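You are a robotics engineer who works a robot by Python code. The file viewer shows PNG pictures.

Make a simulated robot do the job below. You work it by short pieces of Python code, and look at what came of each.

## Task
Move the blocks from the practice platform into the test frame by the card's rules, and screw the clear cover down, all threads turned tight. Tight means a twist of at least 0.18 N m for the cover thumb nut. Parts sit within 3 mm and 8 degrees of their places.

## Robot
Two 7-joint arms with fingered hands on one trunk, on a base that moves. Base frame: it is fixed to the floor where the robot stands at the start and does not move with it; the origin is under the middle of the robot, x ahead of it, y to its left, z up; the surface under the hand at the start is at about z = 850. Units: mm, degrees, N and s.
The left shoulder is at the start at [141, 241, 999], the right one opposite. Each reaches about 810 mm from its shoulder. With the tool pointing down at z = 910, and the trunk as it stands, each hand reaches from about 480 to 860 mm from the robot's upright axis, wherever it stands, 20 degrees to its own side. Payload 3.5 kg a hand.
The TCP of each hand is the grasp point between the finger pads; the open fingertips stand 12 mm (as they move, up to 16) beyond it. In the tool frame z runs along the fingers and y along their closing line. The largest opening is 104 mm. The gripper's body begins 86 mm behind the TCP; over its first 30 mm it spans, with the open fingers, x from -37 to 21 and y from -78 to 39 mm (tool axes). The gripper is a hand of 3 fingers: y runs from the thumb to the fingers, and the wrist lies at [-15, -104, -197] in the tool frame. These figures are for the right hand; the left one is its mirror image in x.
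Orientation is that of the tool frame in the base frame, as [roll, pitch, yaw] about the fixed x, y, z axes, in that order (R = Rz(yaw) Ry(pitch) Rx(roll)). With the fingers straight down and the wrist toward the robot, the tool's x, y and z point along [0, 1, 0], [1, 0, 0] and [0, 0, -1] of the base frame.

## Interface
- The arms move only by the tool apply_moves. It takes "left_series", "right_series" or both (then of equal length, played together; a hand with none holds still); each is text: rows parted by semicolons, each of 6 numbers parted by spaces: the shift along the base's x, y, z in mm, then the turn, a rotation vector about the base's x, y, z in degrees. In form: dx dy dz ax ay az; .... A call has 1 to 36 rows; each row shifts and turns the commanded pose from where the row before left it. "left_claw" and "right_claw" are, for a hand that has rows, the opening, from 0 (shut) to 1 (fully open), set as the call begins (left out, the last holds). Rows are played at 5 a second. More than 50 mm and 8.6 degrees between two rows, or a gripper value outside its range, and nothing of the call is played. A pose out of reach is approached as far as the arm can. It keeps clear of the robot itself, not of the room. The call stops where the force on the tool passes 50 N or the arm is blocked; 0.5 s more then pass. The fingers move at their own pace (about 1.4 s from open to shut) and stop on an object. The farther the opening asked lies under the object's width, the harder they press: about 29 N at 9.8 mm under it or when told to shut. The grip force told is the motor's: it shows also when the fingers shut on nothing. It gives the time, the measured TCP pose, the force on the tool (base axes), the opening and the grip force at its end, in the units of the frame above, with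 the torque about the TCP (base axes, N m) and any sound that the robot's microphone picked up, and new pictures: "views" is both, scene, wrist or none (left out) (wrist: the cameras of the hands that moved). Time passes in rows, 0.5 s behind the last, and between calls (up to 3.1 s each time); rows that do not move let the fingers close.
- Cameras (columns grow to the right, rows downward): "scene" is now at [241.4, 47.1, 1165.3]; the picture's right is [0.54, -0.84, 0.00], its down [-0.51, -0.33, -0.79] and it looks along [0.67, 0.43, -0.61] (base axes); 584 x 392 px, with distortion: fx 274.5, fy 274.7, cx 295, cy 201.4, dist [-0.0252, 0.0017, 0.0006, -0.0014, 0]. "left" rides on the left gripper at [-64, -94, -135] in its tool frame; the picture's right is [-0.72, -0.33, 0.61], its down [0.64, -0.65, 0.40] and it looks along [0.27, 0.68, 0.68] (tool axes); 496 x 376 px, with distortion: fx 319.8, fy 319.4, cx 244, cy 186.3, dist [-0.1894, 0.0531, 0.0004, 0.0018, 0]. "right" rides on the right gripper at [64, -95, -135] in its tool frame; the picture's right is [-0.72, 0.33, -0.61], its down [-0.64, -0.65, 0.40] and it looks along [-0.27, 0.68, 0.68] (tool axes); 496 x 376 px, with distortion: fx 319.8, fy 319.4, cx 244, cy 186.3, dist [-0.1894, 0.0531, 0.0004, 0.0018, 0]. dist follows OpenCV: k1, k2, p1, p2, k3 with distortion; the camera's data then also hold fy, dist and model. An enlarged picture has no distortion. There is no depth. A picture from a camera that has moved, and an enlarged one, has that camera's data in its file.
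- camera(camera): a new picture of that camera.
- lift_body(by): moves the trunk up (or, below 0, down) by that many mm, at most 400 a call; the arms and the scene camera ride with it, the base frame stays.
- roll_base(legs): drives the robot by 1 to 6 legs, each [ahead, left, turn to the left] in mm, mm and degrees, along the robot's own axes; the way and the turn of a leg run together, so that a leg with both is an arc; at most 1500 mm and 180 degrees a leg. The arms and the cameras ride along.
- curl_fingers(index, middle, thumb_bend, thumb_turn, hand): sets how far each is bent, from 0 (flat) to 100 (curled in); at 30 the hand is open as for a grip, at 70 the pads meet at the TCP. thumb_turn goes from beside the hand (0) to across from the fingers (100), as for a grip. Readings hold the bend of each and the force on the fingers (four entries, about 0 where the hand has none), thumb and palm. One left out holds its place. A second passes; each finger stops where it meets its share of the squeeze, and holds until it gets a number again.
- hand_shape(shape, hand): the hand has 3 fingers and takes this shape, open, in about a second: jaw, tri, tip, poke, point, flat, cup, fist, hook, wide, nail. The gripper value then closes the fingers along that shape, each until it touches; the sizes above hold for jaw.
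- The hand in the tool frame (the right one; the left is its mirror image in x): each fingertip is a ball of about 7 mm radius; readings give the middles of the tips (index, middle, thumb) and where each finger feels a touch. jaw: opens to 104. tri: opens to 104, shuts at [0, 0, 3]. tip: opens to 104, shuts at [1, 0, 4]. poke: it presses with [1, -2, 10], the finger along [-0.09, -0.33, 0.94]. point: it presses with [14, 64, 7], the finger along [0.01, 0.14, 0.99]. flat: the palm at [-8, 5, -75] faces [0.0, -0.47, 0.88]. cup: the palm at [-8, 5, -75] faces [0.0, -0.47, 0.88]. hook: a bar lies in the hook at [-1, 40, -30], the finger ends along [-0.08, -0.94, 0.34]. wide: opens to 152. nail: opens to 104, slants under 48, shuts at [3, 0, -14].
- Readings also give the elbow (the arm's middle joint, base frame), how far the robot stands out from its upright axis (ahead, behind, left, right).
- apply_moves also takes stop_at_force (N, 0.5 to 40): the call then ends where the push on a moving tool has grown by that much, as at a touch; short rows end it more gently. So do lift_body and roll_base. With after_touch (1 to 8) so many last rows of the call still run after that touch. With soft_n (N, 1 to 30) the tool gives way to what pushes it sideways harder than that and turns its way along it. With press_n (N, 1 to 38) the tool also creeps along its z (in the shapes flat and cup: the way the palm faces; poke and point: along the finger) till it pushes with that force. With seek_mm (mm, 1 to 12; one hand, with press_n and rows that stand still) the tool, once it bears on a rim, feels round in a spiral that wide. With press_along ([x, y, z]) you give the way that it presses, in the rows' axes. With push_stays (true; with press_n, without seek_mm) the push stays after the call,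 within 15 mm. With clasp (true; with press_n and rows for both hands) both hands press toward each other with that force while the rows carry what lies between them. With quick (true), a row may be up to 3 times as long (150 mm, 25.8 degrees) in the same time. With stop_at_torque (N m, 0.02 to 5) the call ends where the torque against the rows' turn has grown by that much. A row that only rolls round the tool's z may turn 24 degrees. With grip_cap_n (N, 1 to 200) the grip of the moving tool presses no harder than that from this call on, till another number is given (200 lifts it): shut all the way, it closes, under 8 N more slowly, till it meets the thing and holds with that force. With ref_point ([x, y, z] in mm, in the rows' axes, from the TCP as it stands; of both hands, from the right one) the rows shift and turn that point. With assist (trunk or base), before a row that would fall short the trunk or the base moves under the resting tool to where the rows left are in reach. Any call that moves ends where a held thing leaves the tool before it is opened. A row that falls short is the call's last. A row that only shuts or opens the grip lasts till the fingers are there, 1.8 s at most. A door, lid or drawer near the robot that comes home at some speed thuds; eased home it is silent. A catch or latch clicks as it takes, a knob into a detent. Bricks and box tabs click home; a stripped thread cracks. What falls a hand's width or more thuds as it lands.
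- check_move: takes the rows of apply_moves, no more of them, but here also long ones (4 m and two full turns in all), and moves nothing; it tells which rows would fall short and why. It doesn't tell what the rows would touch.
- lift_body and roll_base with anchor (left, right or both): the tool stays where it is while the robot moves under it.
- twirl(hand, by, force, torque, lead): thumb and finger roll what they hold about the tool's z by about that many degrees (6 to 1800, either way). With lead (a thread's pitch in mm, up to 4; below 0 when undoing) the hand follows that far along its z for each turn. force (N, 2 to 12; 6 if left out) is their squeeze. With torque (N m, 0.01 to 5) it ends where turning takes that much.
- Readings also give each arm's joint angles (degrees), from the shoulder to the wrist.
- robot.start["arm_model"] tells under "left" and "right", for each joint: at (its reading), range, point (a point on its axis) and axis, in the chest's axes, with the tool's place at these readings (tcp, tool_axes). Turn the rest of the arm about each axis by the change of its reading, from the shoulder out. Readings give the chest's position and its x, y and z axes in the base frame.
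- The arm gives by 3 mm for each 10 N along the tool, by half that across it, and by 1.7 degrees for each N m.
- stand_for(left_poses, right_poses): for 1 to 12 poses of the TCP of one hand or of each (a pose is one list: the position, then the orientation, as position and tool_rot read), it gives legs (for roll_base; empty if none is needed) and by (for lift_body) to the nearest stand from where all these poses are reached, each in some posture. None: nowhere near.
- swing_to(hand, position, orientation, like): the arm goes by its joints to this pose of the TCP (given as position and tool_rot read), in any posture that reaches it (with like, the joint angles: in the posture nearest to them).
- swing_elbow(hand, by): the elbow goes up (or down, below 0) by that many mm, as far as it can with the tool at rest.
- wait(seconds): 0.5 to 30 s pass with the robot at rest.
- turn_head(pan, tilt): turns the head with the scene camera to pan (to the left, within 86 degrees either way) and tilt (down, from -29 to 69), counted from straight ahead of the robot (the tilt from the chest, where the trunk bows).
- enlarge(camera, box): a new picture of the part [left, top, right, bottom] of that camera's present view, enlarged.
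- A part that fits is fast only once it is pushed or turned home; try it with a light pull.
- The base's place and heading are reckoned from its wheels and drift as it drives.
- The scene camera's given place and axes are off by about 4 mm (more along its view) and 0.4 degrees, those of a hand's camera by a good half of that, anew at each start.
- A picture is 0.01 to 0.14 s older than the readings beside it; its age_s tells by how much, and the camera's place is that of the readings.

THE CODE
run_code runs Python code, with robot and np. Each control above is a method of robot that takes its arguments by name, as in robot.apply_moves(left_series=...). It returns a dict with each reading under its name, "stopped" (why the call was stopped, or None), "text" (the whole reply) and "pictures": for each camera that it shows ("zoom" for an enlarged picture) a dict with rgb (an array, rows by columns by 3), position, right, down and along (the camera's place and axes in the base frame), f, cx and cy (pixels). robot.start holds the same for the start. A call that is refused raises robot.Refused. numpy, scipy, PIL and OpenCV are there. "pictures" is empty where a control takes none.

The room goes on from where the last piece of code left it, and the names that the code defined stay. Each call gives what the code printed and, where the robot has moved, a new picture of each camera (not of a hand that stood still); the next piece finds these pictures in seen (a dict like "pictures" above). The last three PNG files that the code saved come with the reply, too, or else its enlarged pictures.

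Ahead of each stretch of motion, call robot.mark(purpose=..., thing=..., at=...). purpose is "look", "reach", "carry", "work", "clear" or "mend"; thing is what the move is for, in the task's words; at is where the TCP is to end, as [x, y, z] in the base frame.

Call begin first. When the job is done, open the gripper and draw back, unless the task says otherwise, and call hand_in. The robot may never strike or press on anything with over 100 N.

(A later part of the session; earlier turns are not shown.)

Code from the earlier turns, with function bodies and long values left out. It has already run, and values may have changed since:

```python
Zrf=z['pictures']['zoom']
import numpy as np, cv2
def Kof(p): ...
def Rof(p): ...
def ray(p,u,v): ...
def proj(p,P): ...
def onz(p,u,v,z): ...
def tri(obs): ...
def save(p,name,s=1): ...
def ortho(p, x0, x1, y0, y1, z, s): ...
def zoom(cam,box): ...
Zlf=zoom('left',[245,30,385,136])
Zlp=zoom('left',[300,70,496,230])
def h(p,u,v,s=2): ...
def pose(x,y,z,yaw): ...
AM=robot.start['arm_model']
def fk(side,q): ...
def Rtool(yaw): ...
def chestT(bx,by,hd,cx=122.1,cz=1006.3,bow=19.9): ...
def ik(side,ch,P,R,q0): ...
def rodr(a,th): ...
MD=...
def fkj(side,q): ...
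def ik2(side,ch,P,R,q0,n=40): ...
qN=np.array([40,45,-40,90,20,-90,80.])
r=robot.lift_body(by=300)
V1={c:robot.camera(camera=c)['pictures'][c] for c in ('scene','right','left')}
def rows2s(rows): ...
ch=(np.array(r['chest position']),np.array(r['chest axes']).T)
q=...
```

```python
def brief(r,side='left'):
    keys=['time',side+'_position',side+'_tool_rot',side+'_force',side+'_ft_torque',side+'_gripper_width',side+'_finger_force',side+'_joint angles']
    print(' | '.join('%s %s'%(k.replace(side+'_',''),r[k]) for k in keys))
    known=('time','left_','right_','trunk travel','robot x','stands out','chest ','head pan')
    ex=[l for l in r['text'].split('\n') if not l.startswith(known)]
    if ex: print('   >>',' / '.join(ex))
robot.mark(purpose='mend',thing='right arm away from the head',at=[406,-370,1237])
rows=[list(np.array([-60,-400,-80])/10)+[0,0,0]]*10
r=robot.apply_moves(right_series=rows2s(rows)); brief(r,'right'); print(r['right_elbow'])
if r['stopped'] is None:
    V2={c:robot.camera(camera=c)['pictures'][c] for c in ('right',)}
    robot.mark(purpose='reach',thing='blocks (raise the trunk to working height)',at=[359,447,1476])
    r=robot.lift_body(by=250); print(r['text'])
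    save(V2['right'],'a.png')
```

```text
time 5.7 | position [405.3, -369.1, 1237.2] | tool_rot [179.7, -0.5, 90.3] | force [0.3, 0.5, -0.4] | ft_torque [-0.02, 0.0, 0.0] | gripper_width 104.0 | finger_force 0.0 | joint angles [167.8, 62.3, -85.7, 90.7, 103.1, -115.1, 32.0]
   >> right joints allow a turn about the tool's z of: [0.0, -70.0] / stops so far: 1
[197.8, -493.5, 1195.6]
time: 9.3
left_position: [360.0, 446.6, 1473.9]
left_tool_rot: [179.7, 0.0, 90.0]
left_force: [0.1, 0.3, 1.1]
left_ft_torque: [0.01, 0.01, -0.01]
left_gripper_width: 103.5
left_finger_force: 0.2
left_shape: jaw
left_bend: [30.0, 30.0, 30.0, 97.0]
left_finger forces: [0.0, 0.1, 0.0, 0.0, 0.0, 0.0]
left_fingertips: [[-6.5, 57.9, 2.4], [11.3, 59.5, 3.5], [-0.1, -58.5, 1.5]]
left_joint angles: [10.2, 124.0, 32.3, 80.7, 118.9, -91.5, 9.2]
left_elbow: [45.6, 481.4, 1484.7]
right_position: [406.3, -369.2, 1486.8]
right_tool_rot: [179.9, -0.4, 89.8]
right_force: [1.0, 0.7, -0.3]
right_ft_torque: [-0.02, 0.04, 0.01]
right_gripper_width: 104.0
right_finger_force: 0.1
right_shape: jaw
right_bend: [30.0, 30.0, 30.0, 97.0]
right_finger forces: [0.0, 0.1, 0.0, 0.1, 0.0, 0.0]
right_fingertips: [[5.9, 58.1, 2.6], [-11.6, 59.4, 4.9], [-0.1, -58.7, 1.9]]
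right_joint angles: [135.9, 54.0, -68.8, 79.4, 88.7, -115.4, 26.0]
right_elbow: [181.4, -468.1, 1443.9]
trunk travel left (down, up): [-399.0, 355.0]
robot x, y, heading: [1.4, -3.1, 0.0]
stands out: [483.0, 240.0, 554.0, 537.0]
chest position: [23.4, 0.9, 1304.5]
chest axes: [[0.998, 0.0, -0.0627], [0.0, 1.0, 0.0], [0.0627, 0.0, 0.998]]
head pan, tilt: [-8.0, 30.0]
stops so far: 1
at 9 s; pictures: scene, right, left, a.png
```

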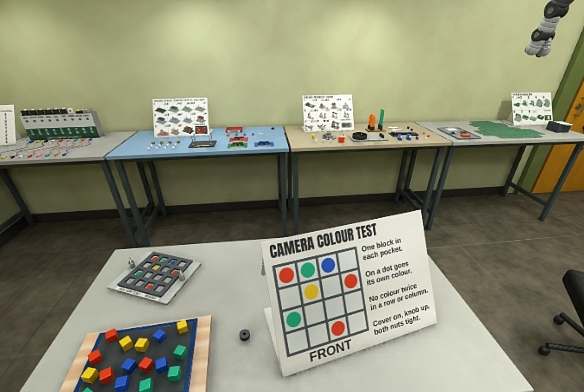

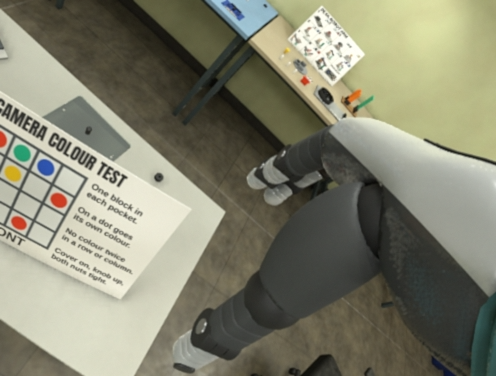

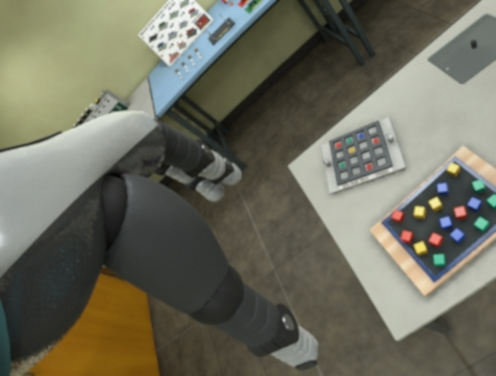

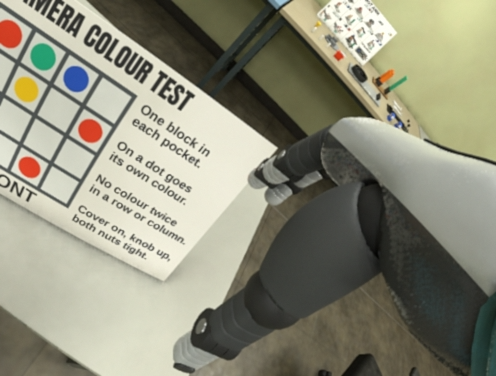

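```python
V3=dict(seen)
Zn2=zoom('right',[118,147,200,209]); save(Zn2,'a.png')
print('nut2',onz(V3['right'],159,177,862))
print('table corner',onz(V3['right'],225,210,850))
Z3rc=zoom('right',[35,85,145,168]); 
Z3lc=zoom('left',[410,5,496,90]); save(Z3lc,'b.png')
Z3sf=zoom('scene',[100,240,210,314]); Z3lf=zoom('left',[310,110,420,194])
robot.mark(purpose='look',thing='floor left of the table',at=[360,447,1474])
r=robot.turn_head(pan=68,tilt=55); S4=r['pictures']['scene']; brief(r)
```

```text
nut2 [ 873.1  -350.17  862.  ]
table corner [ 947.72 -581.85  850.  ]
time 11.2 | position [359.7, 447.4, 1476.0] | tool_rot [179.6, 0.0, 90.0] | force [-0.7, 0.3, 0.0] | ft_torque [0.02, 0.0, -0.02] | gripper_width 103.5 | finger_force 0.0 | joint angles [10.2, 124.1, 32.3, 80.6, 118.9, -91.5, 9.2]
   >> stops so far: 1
at 11 s; pictures: scene, a.png, b.png
```

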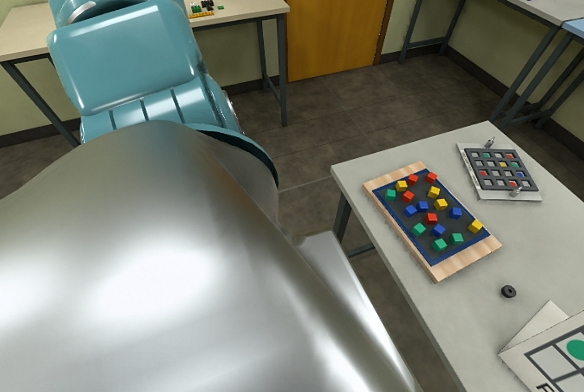

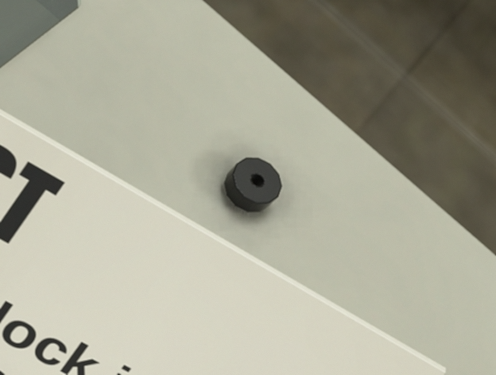

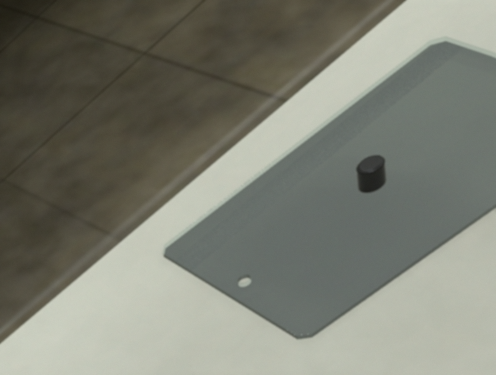

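```python
for zz in (150,250,350,450): print(zz,onz(S4,333,231,zz),onz(S4,303,237,zz),onz(S4,415,388,zz))
print('leg of other',onz(S4,285,125,0),'table corners',onz(S4,331,166,850),onz(S4,488,121,850),onz(S4,505,385,850))
s3=V3['scene']
for n,(u,v) in dict(l1=(138,244),l2=(285,240),l3=(425,228),l4=(541,221),chair=(543,351),chair2=(558,321)).items(): print(n,onz(s3,u,v,0))
print(onz(s3,106,160,850),onz(s3,290,152,850),onz(s3,452,145,850))
print(onz(S4,470,140,0),onz(S4,403,63,0))
z=zoom('scene',[270,170,450,392]); save(z,'a.png',2)
```

```text
150 [524.22 653.56 150.  ] [360.73 681.05 150.  ] [ 510.71 -103.09  150.  ]
250 [488.94 608.41 250.  ] [338.05 633.78 250.  ] [476.47 -89.95 250.  ]
350 [453.67 563.26 350.  ] [315.36 586.51 350.  ] [442.23 -76.81 350.  ]
450 [418.39 518.11 450.  ] [292.68 539.25 450.  ] [408.   -63.67 450.  ]
leg of other [ 653.97 1730.42    0.  ] table corners [368.86 533.29 850.  ] [962.09 518.73 850.  ] [428.48 -73.04 850.  ]
l1 [2141.59 1063.27    0.  ]
l2 [2024.07 -190.8     0.  ]
l3 [ 2018.11 -1502.29     0.  ]
l4 [ 1961.35 -2715.54     0.  ]
chair [  809.12 -1526.78     0.  ]
chair2 [  963.5  -1799.39     0.  ]
[1906.64  948.86  850.  ] [1880.71 -224.55  850.  ] [ 1875.37 -1416.96   850.  ]
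[1926.11 1036.26    0.  ] [2107.52 2183.36    0.  ]
at 11 s; pictures: a.png
```

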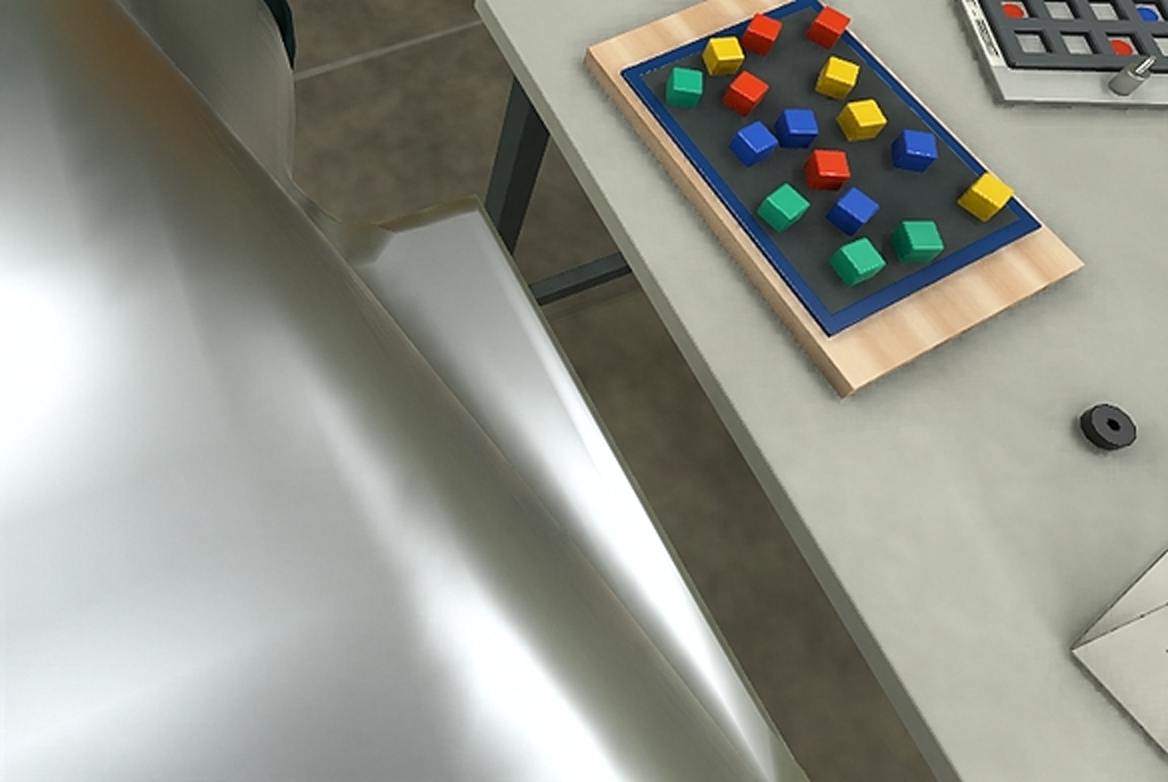

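```python
cl=dict(Y1=[(586,41),(641,44),(609,97),(551,91)],G1=[(806,96),(829,141),(755,176),(733,130)],G2=[(918,171),(979,207),(915,256),(853,220)],
B1=[(477,180),(541,162),(548,203),(483,224)],B2=[(731,217),(805,229),(770,285),(696,272)],R1=[(593,307),(667,282),(684,330),(610,357)],
G3=[(795,335),(870,357),(821,421),(748,397)],Y2=[(417,294),(472,257),(500,291),(444,330)],Y3=[(331,326),(389,326),(377,376),(318,376)],
B3=[(487,384),(553,360),(571,406),(505,432)],B4=[(613,427),(669,461),(618,509),(563,474)],R2=[(204,367),(251,373),(230,423),(182,414)],
R3=[(248,477),(303,480),(286,532),(231,526)],R4=[(441,471),(501,487),(471,543),(411,524)],Y4=[(312,554),(371,531),(388,579),(329,603)],G4=[(441,605),(514,599),(520,652),(446,660)])
B0={}
for n,c in cl.items():
    P=np.array([onz(*h(Zlp,u,v),898) for u,v in c]); e=np.roll(P,-1,0)-P
    a=np.angle(np.exp(4j*np.arctan2(e[:,1],e[:,0])).sum())/4
    B0[n]=np.r_[P.mean(0)[:2],np.degrees(a)]; print(n,B0[n],np.linalg.norm(e,axis=1).mean().round(1))
im=np.concatenate([ortho(Zlp,420,620,160,400,898,3),ortho(z,420,620,160,400,898,3)],1); save(im,'a.png')
im=np.concatenate([ortho(Zrf,690,940,190,470,869,2.5),ortho(Zlf,690,940,190,470,869,2.5)],1); save(im,'b.png')
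```

```text
Y1 [593.81 197.13  22.4 ] 19.9
G1 [527.83 189.25 -22.68] 19.6
G2 [480.67 191.05  -0.96] 19.6
B1 [575.89 244.98 -33.23] 19.3
B2 [502.95 221.86  22.63] 19.9
R1 [507.66 255.33 -26.11] 19.7
G3 [460.27 242.57  17.49] 20.4
Y2 [557.45 281.07  -8.47] 19.5
Y3 [566.21 317.17  40.11] 20.3
B3 [509.78 292.41 -22.82] 19.2
B4 [472.76 292.96   7.18] 19.4
R2 [590.4  360.51  31.86] 20.4
R3 [538.92 373.75  38.22] 19.8
R4 [494.31 331.68  25.94] 19.8
Y4 [499.95 367.84 -19.26] 19.3
G4 [456.87 352.6  -34.54] 19.0
at 11 s; pictures: a.png, b.png
```

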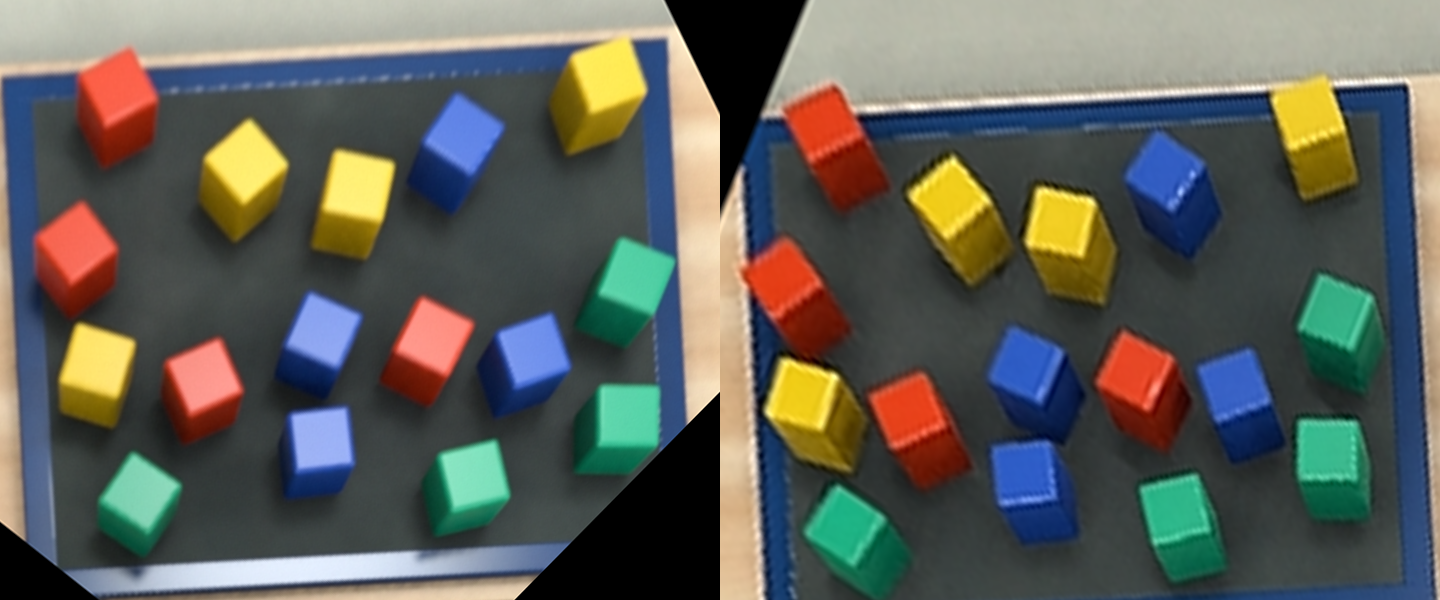

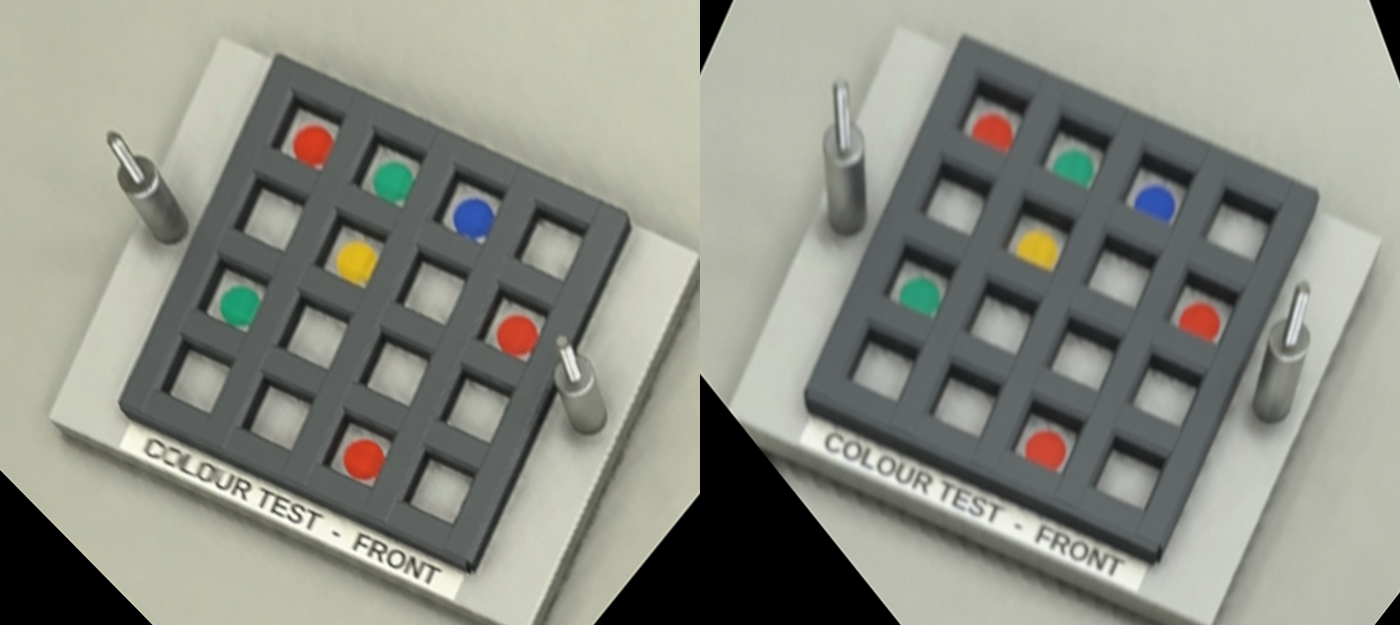

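```python
def bowof(cz): return float(np.interp(cz,[1006,1055,1150,1220,1304.5],[19.9,16.2,10.5,7.0,3.6]))
def CH(bx,by,hd,cz): b=bowof(cz); return chestT(bx,by,hd,360*np.sin(np.radians(b)),cz,b)
Fc=np.array([815.5,325]);Fa=-24.2
def pock(i,j,Fc=Fc,Fa=Fa,pitch=35.5):
    a=np.radians(Fa);ex=np.array([np.cos(a),np.sin(a)]);ey=np.array([-np.sin(a),np.cos(a)])
    return Fc+ex*(1.5-i)*pitch+ey*(1.5-j)*pitch
def mm(side,ch,P,yaw,q0=None):
    q,e,mg,ps=ik2(side,ch,P,Rtool(yaw),qN if q0 is None else q0,30); return (mg.min() if e<2 else -1),q,ps
for cz in (1304.5,1220):
  for bx,by,hd in [(380,800,-90),(420,800,-90),(460,800,-90),(420,820,-90),(440,810,-100),(500,810,-100),(380,810,-80)]:
    ch=CH(bx,by,hd,cz)
    fr=[mm('left',ch,np.r_[pock(i,j),880],-114)[0] for i in (0,3) for j in (0,3)]
    bl=[[mm('left',ch,np.r_[B0[n][:2],893],y)[0] for y in (-160,-115,-70)] for n in ('G2','Y1','G4','R2')]
    print(cz,bx,by,hd,np.round(fr),np.round(bl).astype(int).tolist())
```

```text
1304.5 380 800 -90 [58. 50. 45. 60.] [[-1, 41, 31], [9, 55, 47], [51, 38, 19], [50, 33, 29]]
1304.5 420 800 -90 [64. 60. 39. 55.] [[-1, 35, 24], [20, 51, 42], [52, 42, 18], [48, 33, 25]]
1304.5 460 800 -90 [56. 67. 35. 52.] [[-1, 29, 16], [22, 46, 37], [46, 42, 18], [48, 34, 22]]
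1304.5 420 820 -90 [68. 52. 43. 61.] [[-1, 31, 20], [-1, 47, 39], [50, 46, 21], [54, 37, 27]]
1304.5 440 810 -100 [50. 71. 33. 47.] [[40, 47, 35], [47, 63, 40], [46, 36, 14], [41, 26, 22]]
1304.5 500 810 -100 [45. 62. 26. 43.] [[28, 38, 24], [47, 55, 38], [52, 43, 14], [41, 29, 16]]
1304.5 380 810 -80 [55. -1. 55. 65.] [[-1, 17, 6], [-1, 33, 29], [43, 43, 26], [59, 45, 33]]
1220 380 800 -90 [56. 64. 30. 44.] [[43, 48, 29], [47, 57, 33], [36, 24, 6], [35, 18, 16]]
1220 420 800 -90 [48. 63. 24. 40.] [[38, 43, 29], [50, 56, 31], [38, 27, 5], [33, 18, 12]]
1220 460 800 -90 [41. 57. 20. 36.] [[33, 37, 25], [48, 53, 29], [42, 32, 5], [33, 19, 9]]
1220 420 820 -90 [52. 64. 28. 44.] [[33, 40, 29], [46, 55, 33], [43, 31, 8], [38, 22, 14]]
1220 440 810 -100 [32. 54. 18. 32.] [[53, 50, 24], [52, 50, 27], [31, 22, 2], [26, 12, 9]]
1220 500 810 -100 [31. 46. 12. 28.] [[44, 45, 24], [55, 52, 24], [37, 29, 2], [26, 14, 4]]
1220 380 810 -80 [62. 54. 39. 57.] [[-1, 30, 21], [-1, 44, 38], [47, 36, 13], [48, 30, 20]]
at 11 s; pictures: none, as the robot has not moved
```

```python
robot.mark(purpose='look',thing='practice platform and floor ahead',at=[360,447,1476])
r=robot.turn_head(pan=25,tilt=60); S5=r['pictures']['scene']; brief(r)
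print(S5['position'],onz(S5,295,391,0),onz(S5,450,391,0))
Z5p=zoom('scene',[150,130,330,250]);save(Z5p,'a.png')
```

```text
time 12.7 | position [359.7, 447.4, 1476.1] | tool_rot [179.6, 0.0, 90.0] | force [0.7, -0.1, 0.3] | ft_torque [0.01, 0.0, -0.02] | gripper_width 103.5 | finger_force 0.1 | joint angles [10.2, 124.1, 32.3, 80.6, 118.9, -91.5, 9.2]
   >> stops so far: 1
[  99.9   28.5 1441.9] [-12.13 -24.67   0.  ] [ 271.13 -646.14    0.  ]
at 13 s; pictures: scene, a.png
```

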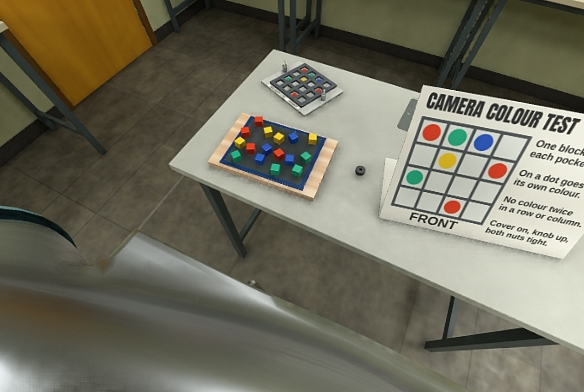

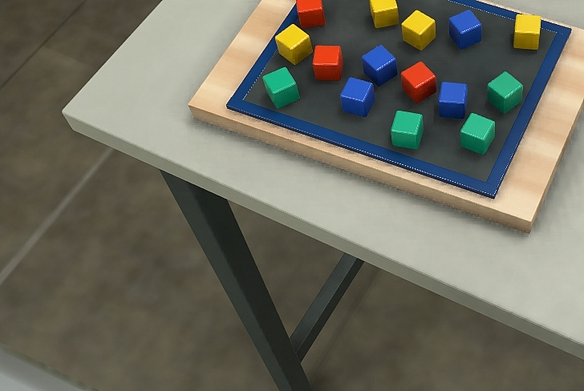

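```python
for uv in [(253,284),(243,256),(428,349),(330,322),(200,262)]: print(uv,onz(S5,*uv,0),onz(S5,*uv,200))
z=zoom('scene',[200,240,320,320]);save(z,'a.png')
Z5f=zoom('scene',[250,52,355,122]); Z5p=zoom('scene',[205,108,345,202])
def arc(p,leg,n=30):
    x,y,hd=p;out=[]
    for i in range(n):
        hm=np.radians(hd+leg[2]/n/2); x+=(leg[0]*np.cos(hm)-leg[1]*np.sin(hm))/n; y+=(leg[0]*np.sin(hm)+leg[1]*np.cos(hm))/n; hd+=leg[2]/n; out.append((x,y,hd))
    return np.array(out)
def leg_to(p,g):
    th=np.radians(g[2]-p[2]); d=np.array(g[:2])-np.array(p[:2]); a=-(np.radians(p[2])+th/2)
    s=1 if abs(th)<1e-6 else (th/2)/np.sin(th/2)
    return [float(s*(d[0]*np.cos(a)-d[1]*np.sin(a))),float(s*(d[0]*np.sin(a)+d[1]*np.cos(a))),float(g[2]-p[2])]
p0=(1.4,-3.1,0);p1=(40,700,-35);p2=(430,815,-97)
l1=leg_to(p0,p1);l2=leg_to(p1,p2);print(l1,l2)
path=np.vstack([arc(p0,l1),arc(p1,l2)])
for x,y,hd in path[::4]:
    print(round(x),round(y),round(hd),'top',round(np.hypot(max(372-x,0),max(y-525,0))),'leg',round(np.hypot(max(403-x,0),max(y-503,0))))
```

```text
(253, 284) [314.84 368.65   0.  ] [285.02 321.47 200.  ]
(243, 256) [423.12 491.87   0.  ] [378.29 427.6  200.  ]
(428, 349) [ 395.94 -521.07    0.  ] [ 354.87 -444.84  200.  ]
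(330, 322) [313.47 -59.81   0.  ] [283.85 -47.56 200.  ]
(200, 262) [295.4  685.01   0.  ] [268.29 593.95 200.  ]
[-177.3575261103377, 692.8886505141791, -35.0] [56.27530148472961, 423.4154199912866, -62.0]
-4 20 -1 top 376 leg 407
-22 114 -6 top 394 leg 425
-33 208 -10 top 405 leg 436
-35 304 -15 top 407 leg 438
-30 399 -20 top 402 leg 433
-17 493 -25 top 389 leg 420
4 587 -29 top 373 leg 408
32 678 -34 top 373 leg 410
71 730 -41 top 364 leg 402
116 764 -49 top 350 leg 388
166 792 -58 top 337 leg 374
219 812 -66 top 325 leg 359
275 824 -74 top 314 leg 345
331 828 -83 top 305 leg 332
388 823 -91 top 298 leg 321
at 13 s; pictures: a.png
```

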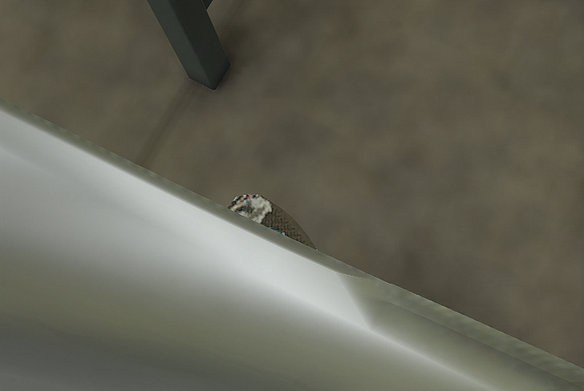

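```python
for uv in [(188,80),(213,90),(230,62)]: print(onz(z,*uv,0))
for uv in [(230,205),(250,194),(290,215),(318,250)]: print([onz(z,*uv,zz) for zz in (100,300,600,900)])
p2=(420,818,-92)
ch=CH(*p2,1304.5)
print([round(mm('left',ch,np.r_[pock(i,j),880],-114)[0]) for i in (0,3) for j in (0,3)])
for n,b in B0.items():
    print(n,[(round(y),round(mm('left',ch,np.r_[b[:2],893],y)[0])) for y in b[2]+np.array([-180,-90,0]) if -190<y<-30])
```

```text
[410.88 513.26   0.  ]
[412.74 481.93   0.  ]
[449.17 481.09   0.  ]
[array([295.8 , 375.09, 100.  ]), array([266.6 , 323.43, 300.  ]), array([222.81, 245.95, 600.  ]), array([179.01, 168.46, 900.  ])]
[array([313.72, 362.41, 100.  ]), array([281.85, 312.64, 300.  ]), array([234.05, 237.99, 600.  ]), array([186.25, 163.34, 900.  ])]
[array([312.5 , 316.17, 100.  ]), array([280.82, 273.3 , 300.  ]), array([233.29, 208.98, 600.  ]), array([185.76, 144.67, 900.  ])]
[array([294.47, 275.04, 100.  ]), array([265.47, 238.29, 300.  ]), array([221.97, 183.18, 600.  ]), array([178.47, 128.06, 900.  ])]
[65, 56, 41, 58]
Y1 [(-158, 9), (-68, 42)]
G1 [(-113, 42)]
G2 [(-181, -1), (-91, 32)]
B1 [(-123, 57), (-33, 20)]
B2 [(-157, 37), (-67, 32)]
R1 [(-116, 49)]
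G3 [(-163, 35), (-73, 30)]
Y2 [(-188, 43), (-98, 52)]
Y3 [(-140, 53), (-50, 16)]
B3 [(-113, 53)]
B4 [(-173, 44), (-83, 36)]
R2 [(-148, 46), (-58, 18)]
R3 [(-142, 40), (-52, 9)]
R4 [(-154, 57), (-64, 20)]
Y4 [(-109, 36)]
G4 [(-125, 45), (-35, 3)]
at 13 s; pictures: none, as the robot has not moved
```

```python
p1=(30,720,-35);p2=(420,832,-93)
robot.mark(purpose='reach',thing='blocks (drive to the left side of the table)',at=[848,449,1476])
r=robot.roll_base(legs=[leg_to(p0,p1)]); brief(r); print(r['robot x, y, heading'])
S6=r['pictures']['scene']
```

```text
time 16.7 | position [585.8, 859.9, 1476.4] | tool_rot [179.7, 0.0, 54.1] | force [0.5, 0.2, 0.8] | ft_torque [0.02, 0.05, -0.01] | gripper_width 103.5 | finger_force 0.0 | joint angles [10.2, 124.1, 32.4, 80.6, 119.0, -91.5, 9.2]
   >> stops so far: 1
[34.3, 709.1, -35.9]
at 17 s; pictures: scene, right, left
```

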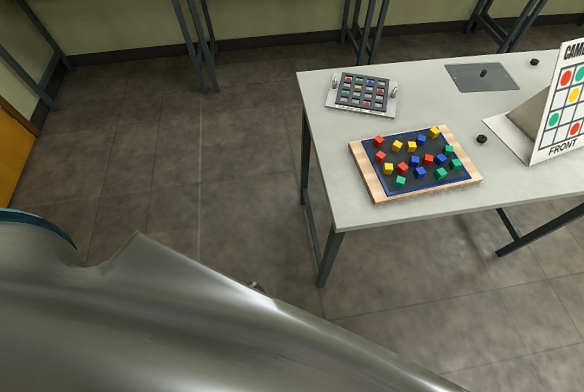

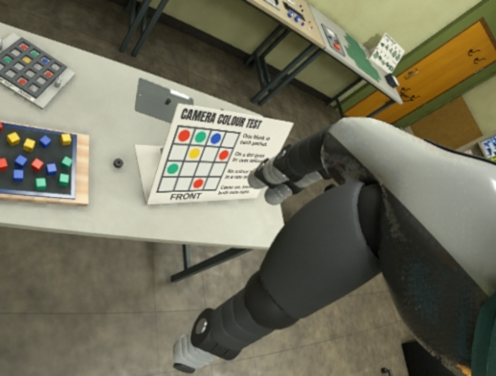

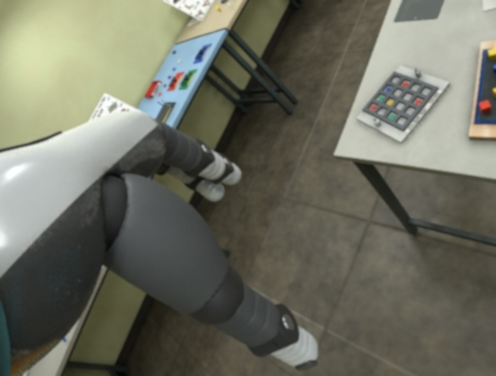

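```python
V6=dict(seen)
print('corner',onz(S6,335,226,850),onz(S6,296,72,850),'leg',onz(S6,319,288,0),onz(S6,302,205,0),'nuts',onz(S6,481,138,863),onz(S6,534,61,863),'knob',onz(S6,483,71,872))
print('left cam: corner',onz(V6['left'],334,152,850),'leg',onz(V6['left'],413,235,0))
Z6c=zoom('scene',[440,40,560,120]); save(Z6c,'a.png',2)
Z6f=zoom('scene',[312,60,412,127]); Z6p=zoom('scene',[355,120,480,204]); Z6lf=zoom('left',[350,60,460,143])
```

```text
corner [381.7  530.96 850.  ] [970.31 510.31 850.  ] leg [419.48 495.     0.  ] [914.65 482.62   0.  ] nuts [562.88  50.94 863.  ] [ 867.54 -342.57  863.  ] knob [ 833.5  -109.78  872.  ]
left cam: corner [980.45 489.56 850.  ] leg [934.03 476.61   0.  ]
at 17 s; pictures: a.png
```

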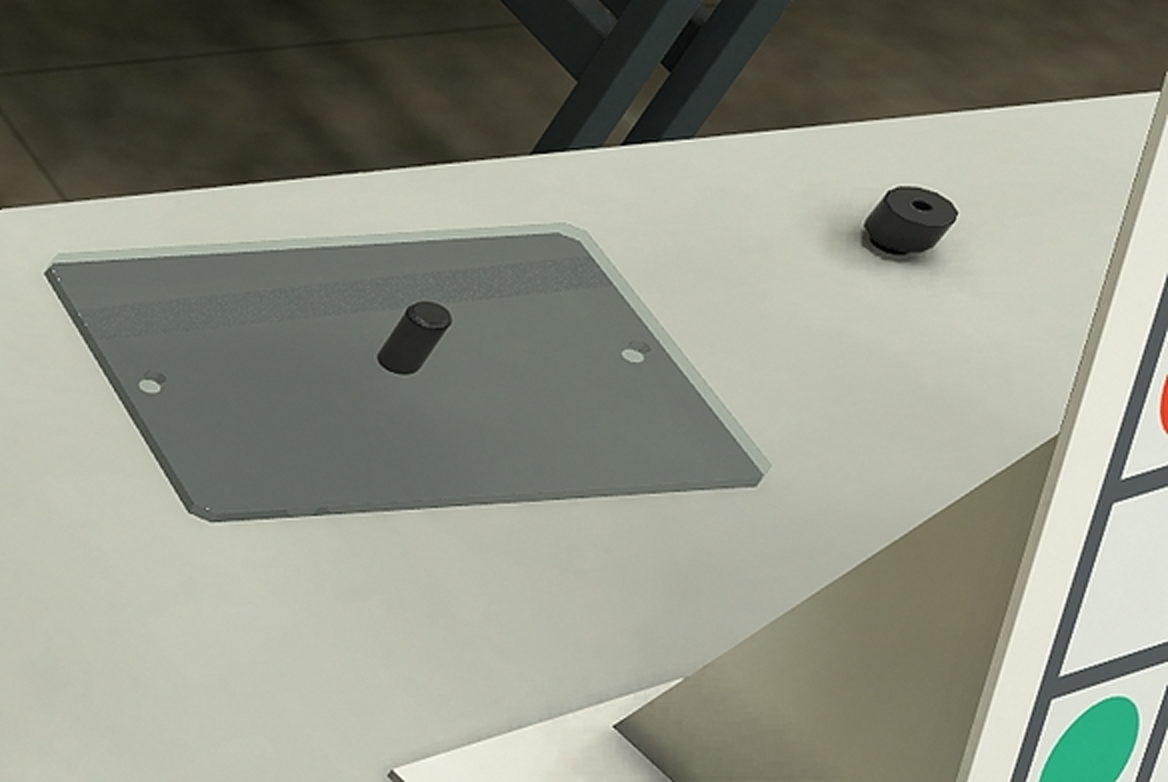

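```python
pnow=tuple(r['robot x, y, heading'])
l2=leg_to(pnow,p2); print(l2)
r=robot.roll_base(legs=[l2]); brief(r); print(r['robot x, y, heading'],r['chest position'],r['chest axes'],r['right_position'])
```

```text
[57.83412617477695, 418.07617909899176, -57.1]
time 19.8 | position [826.8, 436.7, 1478.7] | tool_rot [179.6, -0.1, -3.9] | force [-0.7, -0.4, 0.2] | ft_torque [0.04, -0.02, 0.01] | gripper_width 103.5 | finger_force 0.1 | joint angles [10.2, 124.1, 32.4, 80.6, 119.0, -91.5, 9.2]
   >> stops so far: 1
[403.8, 822.8, -94.0] [404.8, 803.2, 1304.0] [[-0.0676, -0.9958, -0.0622], [0.9977, -0.0677, 0.0006], [-0.0048, -0.062, 0.9981]] [9.5, 445.3, 1487.3]
at 20 s; pictures: scene, right, left
```

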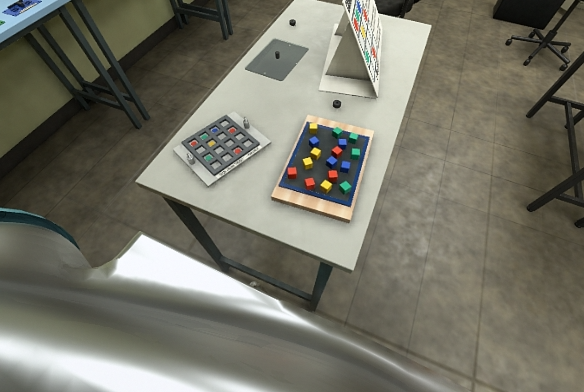

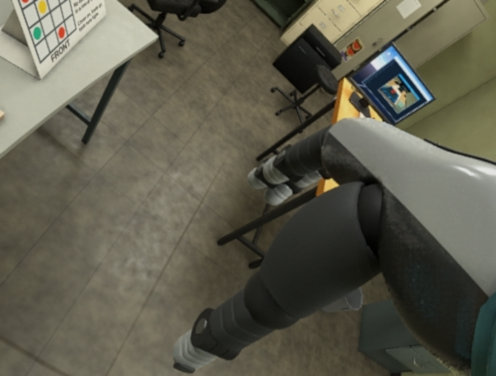

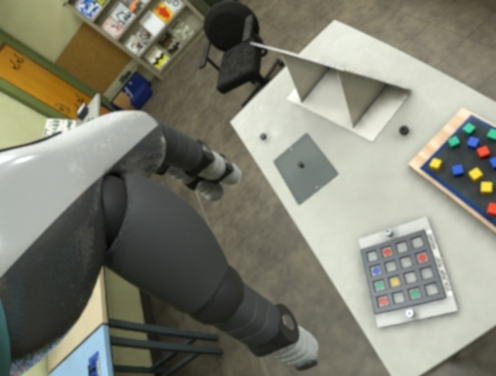

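```python
V7=dict(seen); r7=r
Z7sf=zoom('scene',[168,110,280,186]); Z7sp=zoom('scene',[262,116,392,204])
Z7lf=zoom('left',[340,215,490,329]); Z7lp=zoom('left',[385,115,496,225])
save(Z7sf,'a.png',2);save(Z7sp,'b.png',2);save(Z7lf,'c.png',2)
```

```text
at 20 s; pictures: a.png, b.png, c.png
```

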